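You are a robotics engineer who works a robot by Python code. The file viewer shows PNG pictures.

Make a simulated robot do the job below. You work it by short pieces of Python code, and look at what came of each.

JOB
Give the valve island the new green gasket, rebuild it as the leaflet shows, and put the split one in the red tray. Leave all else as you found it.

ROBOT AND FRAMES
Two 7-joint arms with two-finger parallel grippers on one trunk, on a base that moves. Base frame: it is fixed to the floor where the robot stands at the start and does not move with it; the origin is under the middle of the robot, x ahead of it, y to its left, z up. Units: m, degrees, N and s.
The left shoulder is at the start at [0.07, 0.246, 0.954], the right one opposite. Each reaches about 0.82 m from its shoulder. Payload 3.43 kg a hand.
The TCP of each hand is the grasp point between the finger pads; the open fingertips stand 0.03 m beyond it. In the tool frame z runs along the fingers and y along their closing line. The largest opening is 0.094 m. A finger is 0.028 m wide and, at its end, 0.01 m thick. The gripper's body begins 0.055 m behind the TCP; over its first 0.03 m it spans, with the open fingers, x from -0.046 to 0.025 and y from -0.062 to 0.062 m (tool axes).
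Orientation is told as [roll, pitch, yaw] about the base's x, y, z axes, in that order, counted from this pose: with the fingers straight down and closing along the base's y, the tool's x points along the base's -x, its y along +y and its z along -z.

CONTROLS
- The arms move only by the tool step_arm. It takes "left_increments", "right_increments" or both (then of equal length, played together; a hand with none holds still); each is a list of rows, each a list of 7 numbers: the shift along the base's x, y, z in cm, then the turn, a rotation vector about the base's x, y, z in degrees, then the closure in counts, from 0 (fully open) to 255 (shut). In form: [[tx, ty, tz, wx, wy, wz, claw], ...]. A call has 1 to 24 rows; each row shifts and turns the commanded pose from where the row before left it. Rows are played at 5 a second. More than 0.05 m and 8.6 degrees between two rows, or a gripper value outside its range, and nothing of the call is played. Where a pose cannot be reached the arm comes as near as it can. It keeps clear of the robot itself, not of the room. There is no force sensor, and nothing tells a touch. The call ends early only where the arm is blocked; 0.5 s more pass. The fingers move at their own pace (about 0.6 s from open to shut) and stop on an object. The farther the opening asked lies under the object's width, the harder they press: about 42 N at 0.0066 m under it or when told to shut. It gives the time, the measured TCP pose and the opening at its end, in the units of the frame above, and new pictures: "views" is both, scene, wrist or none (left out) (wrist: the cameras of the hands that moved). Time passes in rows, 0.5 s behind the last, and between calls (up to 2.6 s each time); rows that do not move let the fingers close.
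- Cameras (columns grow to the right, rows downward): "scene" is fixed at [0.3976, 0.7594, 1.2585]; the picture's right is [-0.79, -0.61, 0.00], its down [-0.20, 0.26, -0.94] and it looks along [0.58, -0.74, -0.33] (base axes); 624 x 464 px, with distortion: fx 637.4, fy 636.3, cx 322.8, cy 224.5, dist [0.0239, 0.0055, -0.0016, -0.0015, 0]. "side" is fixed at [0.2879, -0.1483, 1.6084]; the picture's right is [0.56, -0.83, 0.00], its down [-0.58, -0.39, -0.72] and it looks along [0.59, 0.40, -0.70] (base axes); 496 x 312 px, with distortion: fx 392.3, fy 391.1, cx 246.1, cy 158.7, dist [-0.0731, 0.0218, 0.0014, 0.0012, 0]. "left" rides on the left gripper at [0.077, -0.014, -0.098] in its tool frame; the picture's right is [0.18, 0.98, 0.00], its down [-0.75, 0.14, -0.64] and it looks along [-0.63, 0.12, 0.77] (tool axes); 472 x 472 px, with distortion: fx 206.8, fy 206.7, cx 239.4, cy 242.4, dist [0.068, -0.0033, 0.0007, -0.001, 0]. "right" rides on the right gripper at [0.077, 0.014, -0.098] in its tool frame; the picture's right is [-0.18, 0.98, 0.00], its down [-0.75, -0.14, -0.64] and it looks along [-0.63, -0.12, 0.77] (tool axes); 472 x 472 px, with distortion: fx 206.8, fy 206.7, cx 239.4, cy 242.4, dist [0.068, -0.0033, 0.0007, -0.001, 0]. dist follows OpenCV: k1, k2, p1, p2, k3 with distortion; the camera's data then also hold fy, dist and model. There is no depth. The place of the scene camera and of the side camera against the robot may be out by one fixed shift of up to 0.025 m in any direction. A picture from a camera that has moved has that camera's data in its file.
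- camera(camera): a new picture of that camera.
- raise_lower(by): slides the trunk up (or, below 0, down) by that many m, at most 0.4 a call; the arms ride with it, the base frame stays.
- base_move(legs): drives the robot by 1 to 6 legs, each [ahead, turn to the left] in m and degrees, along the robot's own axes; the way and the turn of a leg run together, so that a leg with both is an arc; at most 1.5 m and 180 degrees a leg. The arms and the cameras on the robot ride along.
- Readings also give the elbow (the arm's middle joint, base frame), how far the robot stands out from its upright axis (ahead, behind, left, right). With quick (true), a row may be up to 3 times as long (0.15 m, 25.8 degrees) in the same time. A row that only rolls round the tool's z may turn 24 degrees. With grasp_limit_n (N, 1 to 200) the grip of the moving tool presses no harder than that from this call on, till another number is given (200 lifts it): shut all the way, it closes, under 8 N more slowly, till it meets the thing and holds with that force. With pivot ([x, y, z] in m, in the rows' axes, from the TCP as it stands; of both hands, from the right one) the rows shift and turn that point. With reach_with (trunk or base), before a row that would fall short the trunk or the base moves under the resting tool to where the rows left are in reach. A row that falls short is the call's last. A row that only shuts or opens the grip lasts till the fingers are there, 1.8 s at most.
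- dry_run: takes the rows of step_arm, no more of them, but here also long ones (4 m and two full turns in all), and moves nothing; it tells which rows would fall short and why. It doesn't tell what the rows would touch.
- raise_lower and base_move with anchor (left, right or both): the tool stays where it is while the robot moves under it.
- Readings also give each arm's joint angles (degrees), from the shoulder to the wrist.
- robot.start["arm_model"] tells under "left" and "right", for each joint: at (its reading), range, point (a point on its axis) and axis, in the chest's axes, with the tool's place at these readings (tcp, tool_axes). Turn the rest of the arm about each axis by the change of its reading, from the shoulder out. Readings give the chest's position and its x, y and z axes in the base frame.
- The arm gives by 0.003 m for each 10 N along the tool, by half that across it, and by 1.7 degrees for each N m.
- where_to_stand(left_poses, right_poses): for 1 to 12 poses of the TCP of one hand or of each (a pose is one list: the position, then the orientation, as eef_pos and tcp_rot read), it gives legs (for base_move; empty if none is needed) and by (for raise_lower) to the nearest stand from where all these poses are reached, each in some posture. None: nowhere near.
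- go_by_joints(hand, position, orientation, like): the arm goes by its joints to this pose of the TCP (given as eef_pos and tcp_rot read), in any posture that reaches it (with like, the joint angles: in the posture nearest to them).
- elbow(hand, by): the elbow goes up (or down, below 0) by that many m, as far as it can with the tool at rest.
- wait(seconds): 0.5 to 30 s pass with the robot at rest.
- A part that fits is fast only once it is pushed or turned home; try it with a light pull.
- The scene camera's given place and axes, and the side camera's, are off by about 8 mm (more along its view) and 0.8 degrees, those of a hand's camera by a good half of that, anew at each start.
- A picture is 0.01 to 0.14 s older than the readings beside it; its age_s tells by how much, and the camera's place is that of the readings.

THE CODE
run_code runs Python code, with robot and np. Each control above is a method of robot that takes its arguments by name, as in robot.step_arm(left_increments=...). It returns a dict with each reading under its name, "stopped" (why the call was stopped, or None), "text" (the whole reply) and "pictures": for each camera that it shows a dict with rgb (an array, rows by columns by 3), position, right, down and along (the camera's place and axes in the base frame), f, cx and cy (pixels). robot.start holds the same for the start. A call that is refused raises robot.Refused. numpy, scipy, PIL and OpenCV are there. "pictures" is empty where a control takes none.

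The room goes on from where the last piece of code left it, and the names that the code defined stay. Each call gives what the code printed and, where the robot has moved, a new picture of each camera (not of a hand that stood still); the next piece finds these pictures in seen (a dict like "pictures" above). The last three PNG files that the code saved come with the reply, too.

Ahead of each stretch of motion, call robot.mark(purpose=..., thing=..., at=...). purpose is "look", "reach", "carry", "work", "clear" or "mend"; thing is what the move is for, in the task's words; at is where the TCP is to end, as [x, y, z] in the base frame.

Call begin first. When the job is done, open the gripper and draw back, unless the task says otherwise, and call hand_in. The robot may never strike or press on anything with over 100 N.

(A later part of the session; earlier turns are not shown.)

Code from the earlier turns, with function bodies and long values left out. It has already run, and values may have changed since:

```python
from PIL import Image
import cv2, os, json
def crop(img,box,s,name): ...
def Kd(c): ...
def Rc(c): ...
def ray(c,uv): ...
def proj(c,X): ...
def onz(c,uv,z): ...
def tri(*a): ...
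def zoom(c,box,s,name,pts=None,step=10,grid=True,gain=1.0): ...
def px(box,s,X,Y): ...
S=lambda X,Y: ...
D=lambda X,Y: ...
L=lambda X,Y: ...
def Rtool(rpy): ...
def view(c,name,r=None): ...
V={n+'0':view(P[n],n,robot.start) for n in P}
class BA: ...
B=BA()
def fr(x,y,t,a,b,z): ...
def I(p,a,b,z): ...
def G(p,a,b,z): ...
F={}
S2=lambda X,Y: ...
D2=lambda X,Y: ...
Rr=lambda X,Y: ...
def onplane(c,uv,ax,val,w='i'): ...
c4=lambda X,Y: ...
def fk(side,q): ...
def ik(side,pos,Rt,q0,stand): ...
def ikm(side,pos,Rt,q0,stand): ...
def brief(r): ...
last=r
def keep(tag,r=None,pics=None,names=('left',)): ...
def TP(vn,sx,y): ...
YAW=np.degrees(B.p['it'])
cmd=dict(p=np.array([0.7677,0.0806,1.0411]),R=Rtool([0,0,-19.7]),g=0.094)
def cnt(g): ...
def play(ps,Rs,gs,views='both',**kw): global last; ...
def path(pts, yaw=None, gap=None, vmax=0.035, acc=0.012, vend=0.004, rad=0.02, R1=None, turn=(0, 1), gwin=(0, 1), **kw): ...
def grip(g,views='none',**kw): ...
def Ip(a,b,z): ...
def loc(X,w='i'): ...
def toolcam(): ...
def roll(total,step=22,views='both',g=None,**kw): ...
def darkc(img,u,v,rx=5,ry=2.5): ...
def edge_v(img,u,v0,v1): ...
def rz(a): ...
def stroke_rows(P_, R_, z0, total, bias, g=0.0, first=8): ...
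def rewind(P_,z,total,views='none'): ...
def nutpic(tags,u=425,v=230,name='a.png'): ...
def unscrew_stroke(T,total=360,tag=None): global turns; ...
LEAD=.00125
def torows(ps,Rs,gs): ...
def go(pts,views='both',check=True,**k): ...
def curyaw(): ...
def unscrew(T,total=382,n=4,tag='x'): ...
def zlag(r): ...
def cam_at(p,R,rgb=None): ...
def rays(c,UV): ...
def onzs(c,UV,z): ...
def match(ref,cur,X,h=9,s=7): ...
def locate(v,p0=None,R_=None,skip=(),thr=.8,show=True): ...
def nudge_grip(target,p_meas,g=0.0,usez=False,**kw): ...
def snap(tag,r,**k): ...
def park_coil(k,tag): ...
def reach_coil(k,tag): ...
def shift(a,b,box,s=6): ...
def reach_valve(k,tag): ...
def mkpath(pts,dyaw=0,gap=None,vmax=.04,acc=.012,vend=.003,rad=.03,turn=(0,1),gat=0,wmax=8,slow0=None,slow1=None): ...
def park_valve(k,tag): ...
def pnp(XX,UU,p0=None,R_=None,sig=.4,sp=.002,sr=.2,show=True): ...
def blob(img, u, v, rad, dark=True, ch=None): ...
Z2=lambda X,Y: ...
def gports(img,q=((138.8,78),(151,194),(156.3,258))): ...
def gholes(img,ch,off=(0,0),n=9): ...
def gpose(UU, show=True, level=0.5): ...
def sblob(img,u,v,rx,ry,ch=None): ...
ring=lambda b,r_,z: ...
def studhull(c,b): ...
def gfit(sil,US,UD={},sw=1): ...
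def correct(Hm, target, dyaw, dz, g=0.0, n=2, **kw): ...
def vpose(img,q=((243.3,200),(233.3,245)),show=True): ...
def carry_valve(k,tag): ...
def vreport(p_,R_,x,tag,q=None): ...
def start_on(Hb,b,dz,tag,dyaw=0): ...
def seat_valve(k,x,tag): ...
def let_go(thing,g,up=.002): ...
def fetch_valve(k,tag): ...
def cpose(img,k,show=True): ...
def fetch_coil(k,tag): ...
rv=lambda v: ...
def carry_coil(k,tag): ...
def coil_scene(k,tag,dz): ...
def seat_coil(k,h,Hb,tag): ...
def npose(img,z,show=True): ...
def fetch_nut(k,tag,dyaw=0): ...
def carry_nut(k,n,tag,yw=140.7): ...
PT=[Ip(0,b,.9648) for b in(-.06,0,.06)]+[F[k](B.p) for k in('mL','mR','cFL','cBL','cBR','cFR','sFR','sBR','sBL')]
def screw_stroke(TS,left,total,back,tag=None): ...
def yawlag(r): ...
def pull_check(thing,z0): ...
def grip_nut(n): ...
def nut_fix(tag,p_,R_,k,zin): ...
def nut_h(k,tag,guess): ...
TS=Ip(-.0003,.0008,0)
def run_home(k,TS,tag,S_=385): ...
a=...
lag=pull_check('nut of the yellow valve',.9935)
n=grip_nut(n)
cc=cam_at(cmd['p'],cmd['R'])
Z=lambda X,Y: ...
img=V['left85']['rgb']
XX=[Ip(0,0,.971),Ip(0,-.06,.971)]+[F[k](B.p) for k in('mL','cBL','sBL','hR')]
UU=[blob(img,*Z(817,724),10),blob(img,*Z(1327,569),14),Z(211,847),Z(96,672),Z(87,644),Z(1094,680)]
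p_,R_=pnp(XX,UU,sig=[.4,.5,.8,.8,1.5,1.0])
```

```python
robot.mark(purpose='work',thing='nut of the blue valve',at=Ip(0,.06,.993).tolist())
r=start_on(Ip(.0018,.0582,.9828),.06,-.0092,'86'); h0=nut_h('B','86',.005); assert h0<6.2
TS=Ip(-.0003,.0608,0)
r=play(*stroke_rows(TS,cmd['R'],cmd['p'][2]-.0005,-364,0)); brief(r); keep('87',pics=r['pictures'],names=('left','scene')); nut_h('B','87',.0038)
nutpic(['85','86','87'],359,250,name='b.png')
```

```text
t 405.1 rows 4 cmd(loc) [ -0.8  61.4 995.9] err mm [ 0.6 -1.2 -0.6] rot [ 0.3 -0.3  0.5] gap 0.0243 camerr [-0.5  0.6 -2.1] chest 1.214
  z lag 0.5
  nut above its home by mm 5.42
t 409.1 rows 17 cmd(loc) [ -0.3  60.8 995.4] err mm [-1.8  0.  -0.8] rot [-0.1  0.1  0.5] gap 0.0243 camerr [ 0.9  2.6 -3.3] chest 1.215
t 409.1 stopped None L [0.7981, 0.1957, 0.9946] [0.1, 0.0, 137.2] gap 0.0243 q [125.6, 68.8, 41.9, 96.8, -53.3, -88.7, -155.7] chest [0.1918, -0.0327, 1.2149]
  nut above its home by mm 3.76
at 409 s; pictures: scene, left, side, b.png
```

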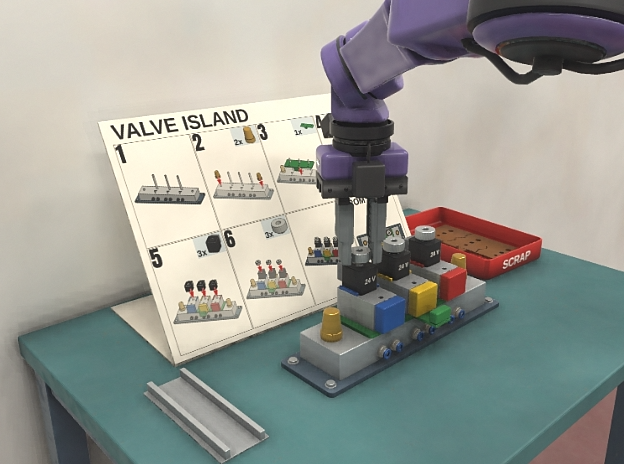

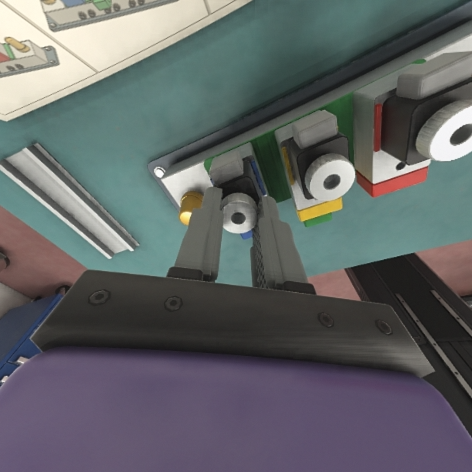

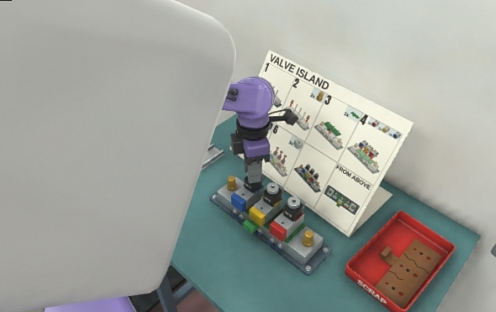

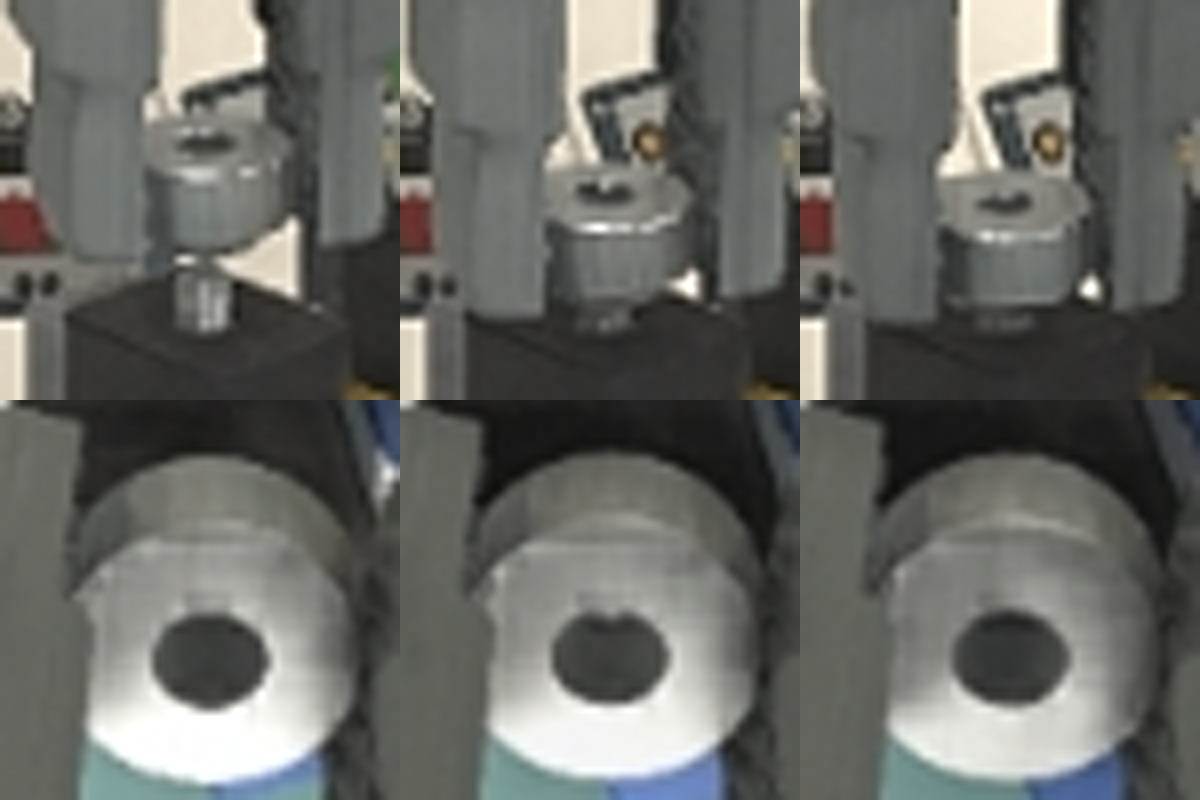

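```python
run_home('B',TS,'88')
a=np.hstack([cv2.resize(V[k]['rgb'][242:275,342:377],None,fx=14,fy=14,interpolation=cv2.INTER_CUBIC) for k in('scene1','scene17','scene88')]); Image.fromarray(a).save('b.png')
for k in('scene0','scene17','scene88'): print(k,np.round([edge_v(V[k]['rgb'],u,262,269) for u in range(354,366)],2))
```

```text
t 413.7 rows 20 cmd(loc) [ -0.3  60.8 997.6] err mm [-2.6  1.2 -2.7] rot [-0.2  0.1  0.5] gap 0.0345 chest 1.214
t 414.6 rows 1 cmd(loc) [ -0.3  60.8 997.6] err mm [-1.8 -0.9 -2.7] rot [-0.3 -0.2  0.6] gap 0.0245 chest 1.214
t 418.5 rows 17 cmd(loc) [ -0.3  60.8 996.2] err mm [-2.   0.9 -2.4] rot [0.1 0.2 0.3] gap 0.0245 chest 1.214
t 423.2 rows 20 cmd(loc) [ -0.3  60.8 996.2] err mm [-1.9  0.4 -2. ] rot [-0.3 -0.   0.5] gap 0.0346 chest 1.214
t 424.5 rows 1 cmd(loc) [ -0.3  60.8 996.2] err mm [-0.7 -0.1 -1.5] rot [-0.2  0.2  0.5] gap 0.0249 chest 1.214
t 428.5 rows 17 cmd(loc) [ -0.3  60.8 994.8] err mm [-0.5 -0.5 -1.7] rot [-0.2  0.2  0.7] gap 0.0248 chest 1.213
t 433.2 rows 20 cmd(loc) [ -0.3  60.8 994.9] err mm [-1.2  0.3 -3.4] rot [-0.1  0.   0.7] gap 0.0337 chest 1.212
t 434.8 rows 1 cmd(loc) [ -0.3  60.8 994.9] err mm [-1.5  0.8 -2.2] rot [0.  0.  0.6] gap 0.0249 chest 1.212
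t 438.6 rows 16 cmd(loc) [ -0.3  60.8 993.5] err mm [-1.   0.7 -1.2] rot [-0.2 -0.2  0.9] gap 0.0249 chest 1.213
t 439.6 rows 2 cmd(loc) [ -0.3  60.8 993.5] err mm [-1.2  1.  -1.1] rot [-0.1  0.   0.7] gap 0.0251 chest 1.213
t 440.4 rows 2 cmd(loc) [ -0.3  60.8 993.5] err mm [-1.1  1.1 -1. ] rot [-0.1 -0.2  1.1] gap 0.0248 camerr [-0.5  2.6 -2.7] chest 1.212
t 440.4 stopped None L [0.7988, 0.1968, 0.9925] [-0.1, 0.2, 137.8] gap 0.0248 q [129.4, 67.4, 36.8, 97.0, -52.3, -86.2, -156.6] chest [0.1925, -0.0327, 1.2124]
gaps [0.0249, 0.0251, 0.0248] lags [0.9 0.7 1.1]
  nut above its home by mm 0.33
scene0 [264.84 264.93 264.86 265.08 265.32 265.17 265.26 265.25 264.99 265.13 264.92 264.78]
scene17 [265.15 265.34 265.3  265.25 265.65 265.52 265.6  265.53 265.21 265.05 264.97 264.83]
scene88 [266.22 265.49 265.47 265.58 265.82 265.86 265.72 265.71 265.39 265.3  265.06 264.68]
at 440 s; pictures: scene, side, b.png
```

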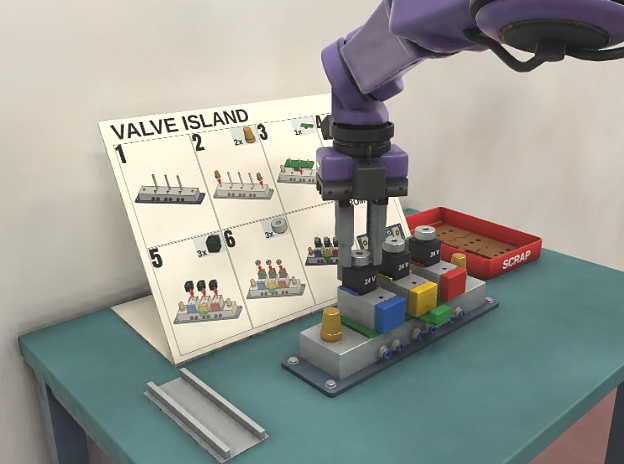

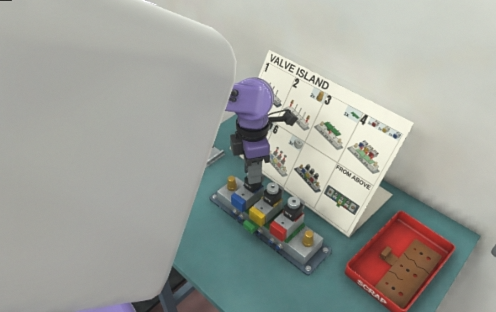

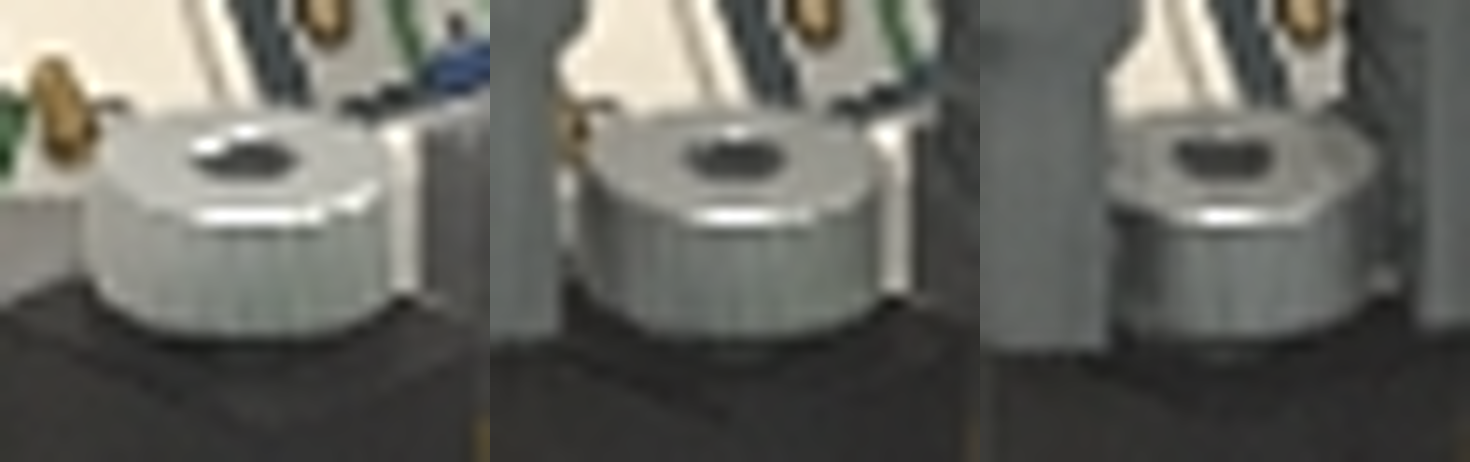

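```python
Image.fromarray(np.hstack([cv2.resize(V[t]['rgb'][196:236,217:257],None,fx=9,fy=9,interpolation=cv2.INTER_CUBIC) for t in('left17','left88','left14','left83')])).save('c.png')
lag=pull_check('nut of the blue valve',.9935); assert lag<-.0025
let_go('nut of the blue valve',.040,up=-.002)
T=Ip(-.16,.03,1.10)
robot.mark(purpose='clear',thing='valve island',at=T.tolist())
p=cmd['p'].copy(); p[2]=1.085
r=go([p,T],dyaw=(YAW-curyaw())%360,turn=(.15,1),wmax=18,rad=[(.055,.06)],gap=.094,gat=.18,slow0=(.015,.014),vend=.006); brief(r)
keep('90',pics=r['pictures'],names=('left','scene'))
a=np.vstack([cv2.resize(V[k]['rgb'][215:400,275:550],None,fx=3.6,fy=3.6,interpolation=cv2.INTER_CUBIC) for k in('scene0','scene90')]); Image.fromarray(a).save('a.png')
```

```text
t 441.0 rows 1 cmd(loc) [ -0.3  60.8 998. ] err mm [-1.1  1.1 -5.5] rot [0.  0.  0.8] gap 0.0248 camerr [-0.1  2.8 -7.2] chest 1.212
  pull lag mm -4.5
t 442.4 rows 2 cmd(loc) [ -0.3  60.8 996. ] err mm [-2.4  0.7 -3.5] rot [0.  0.  0.8] gap 0.0406 chest 1.212
t 445.9 rows 15 cmd(loc) [-160.   30. 1100.] err mm [-2.7  0.1 -1.9] rot [-0.1 -0.1  0.5] gap 0.0942 camerr [-2.2 -0.  -3.6] chest 1.214
t 445.9 stopped None L [0.6346, 0.1911, 1.0981] [-0.1, -0.1, -8.8] gap 0.0942 q [144.8, 98.1, 52.3, 133.3, -32.5, -135.5, 100.2] chest [0.1918, -0.0316, 1.2139]
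at 446 s; pictures: scene, left, side, c.png, a.png
```

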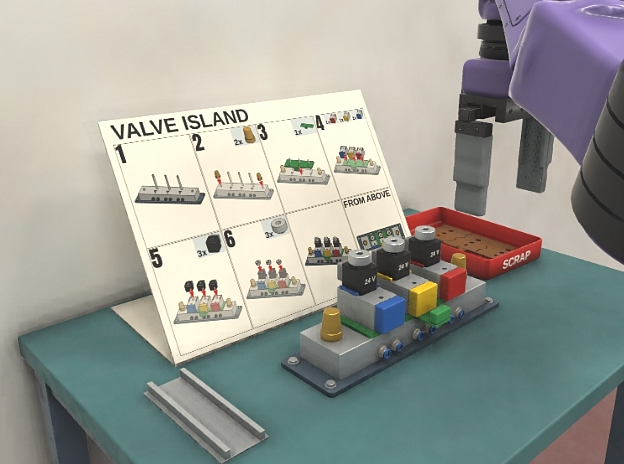

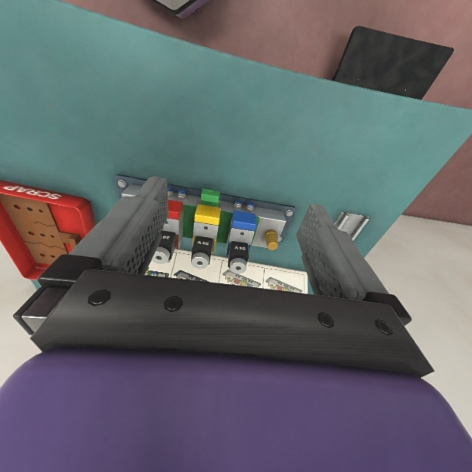

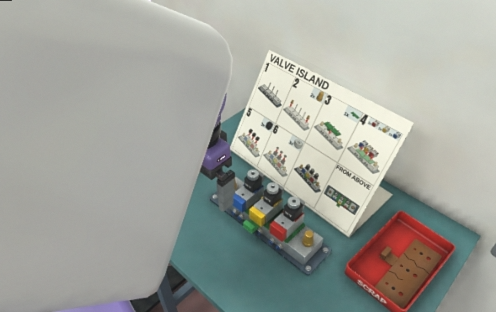

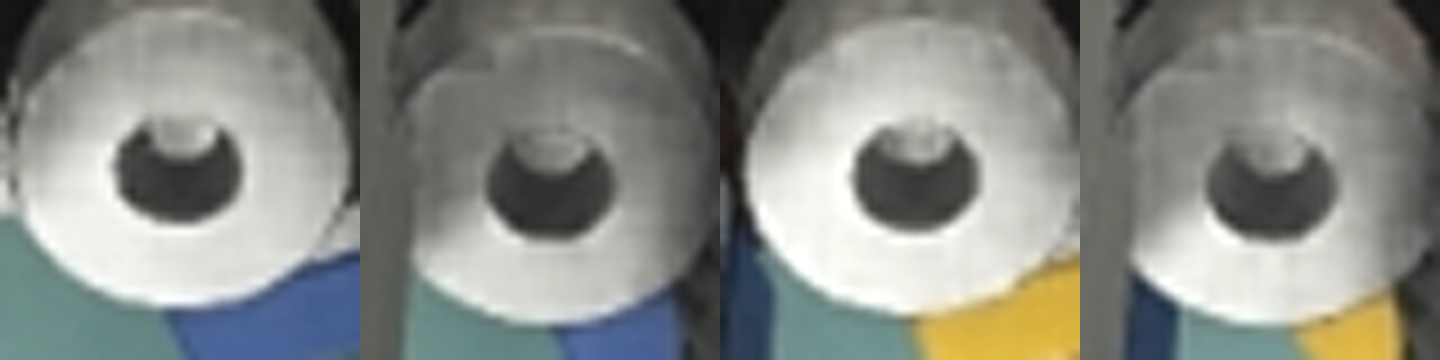

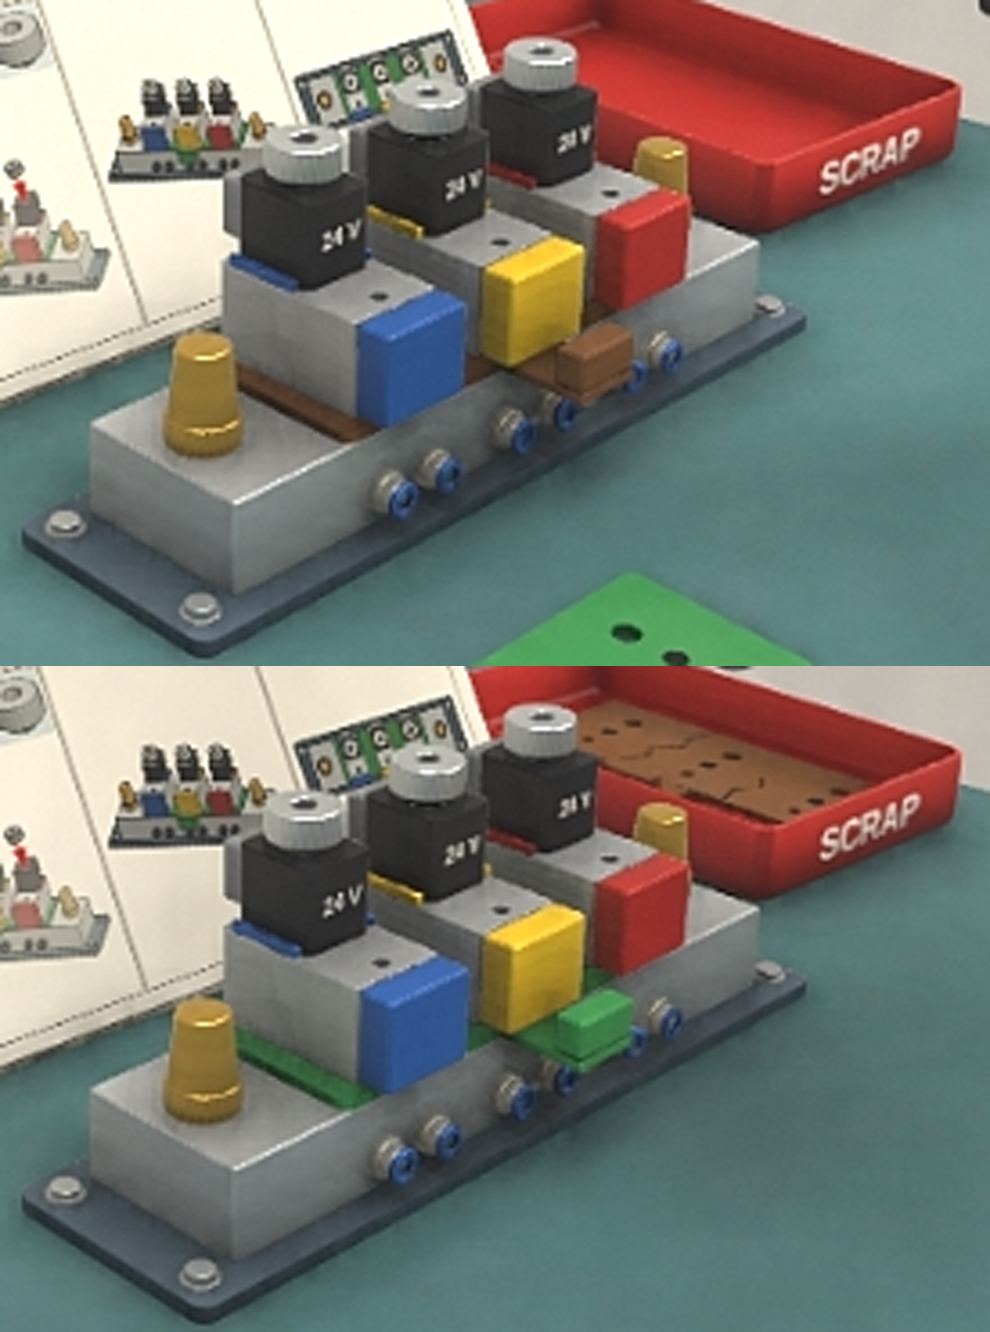

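```python
for k in 'BYR': nut_h(k,'90',0)
for nm,box in dict(leaflet=(110,105,250,145),tray=(498,248,535,272),rail=(145,368,200,410),plate=(280,350,345,398)).items(): print(nm,shift(V['scene0']['rgb'],V['scene90']['rgb'],box).round(2))
print(last['left_finger_gap'],last['right_finger_gap'],last['left_elbow'])
```

```text
nut above its home by mm -0.1
  nut above its home by mm -0.01
  nut above its home by mm 0.02
leaflet [0. 0. 1.]
tray [0.01 0.04 0.97]
rail [-0.01  0.02  1.  ]
plate [-0.04  0.01  0.99]
0.0942 0.0941 [0.4433, 0.4493, 1.187]
at 446 s; pictures: none, as the robot has not moved
```

Request:
hand_in()

```text
Handed in.
```

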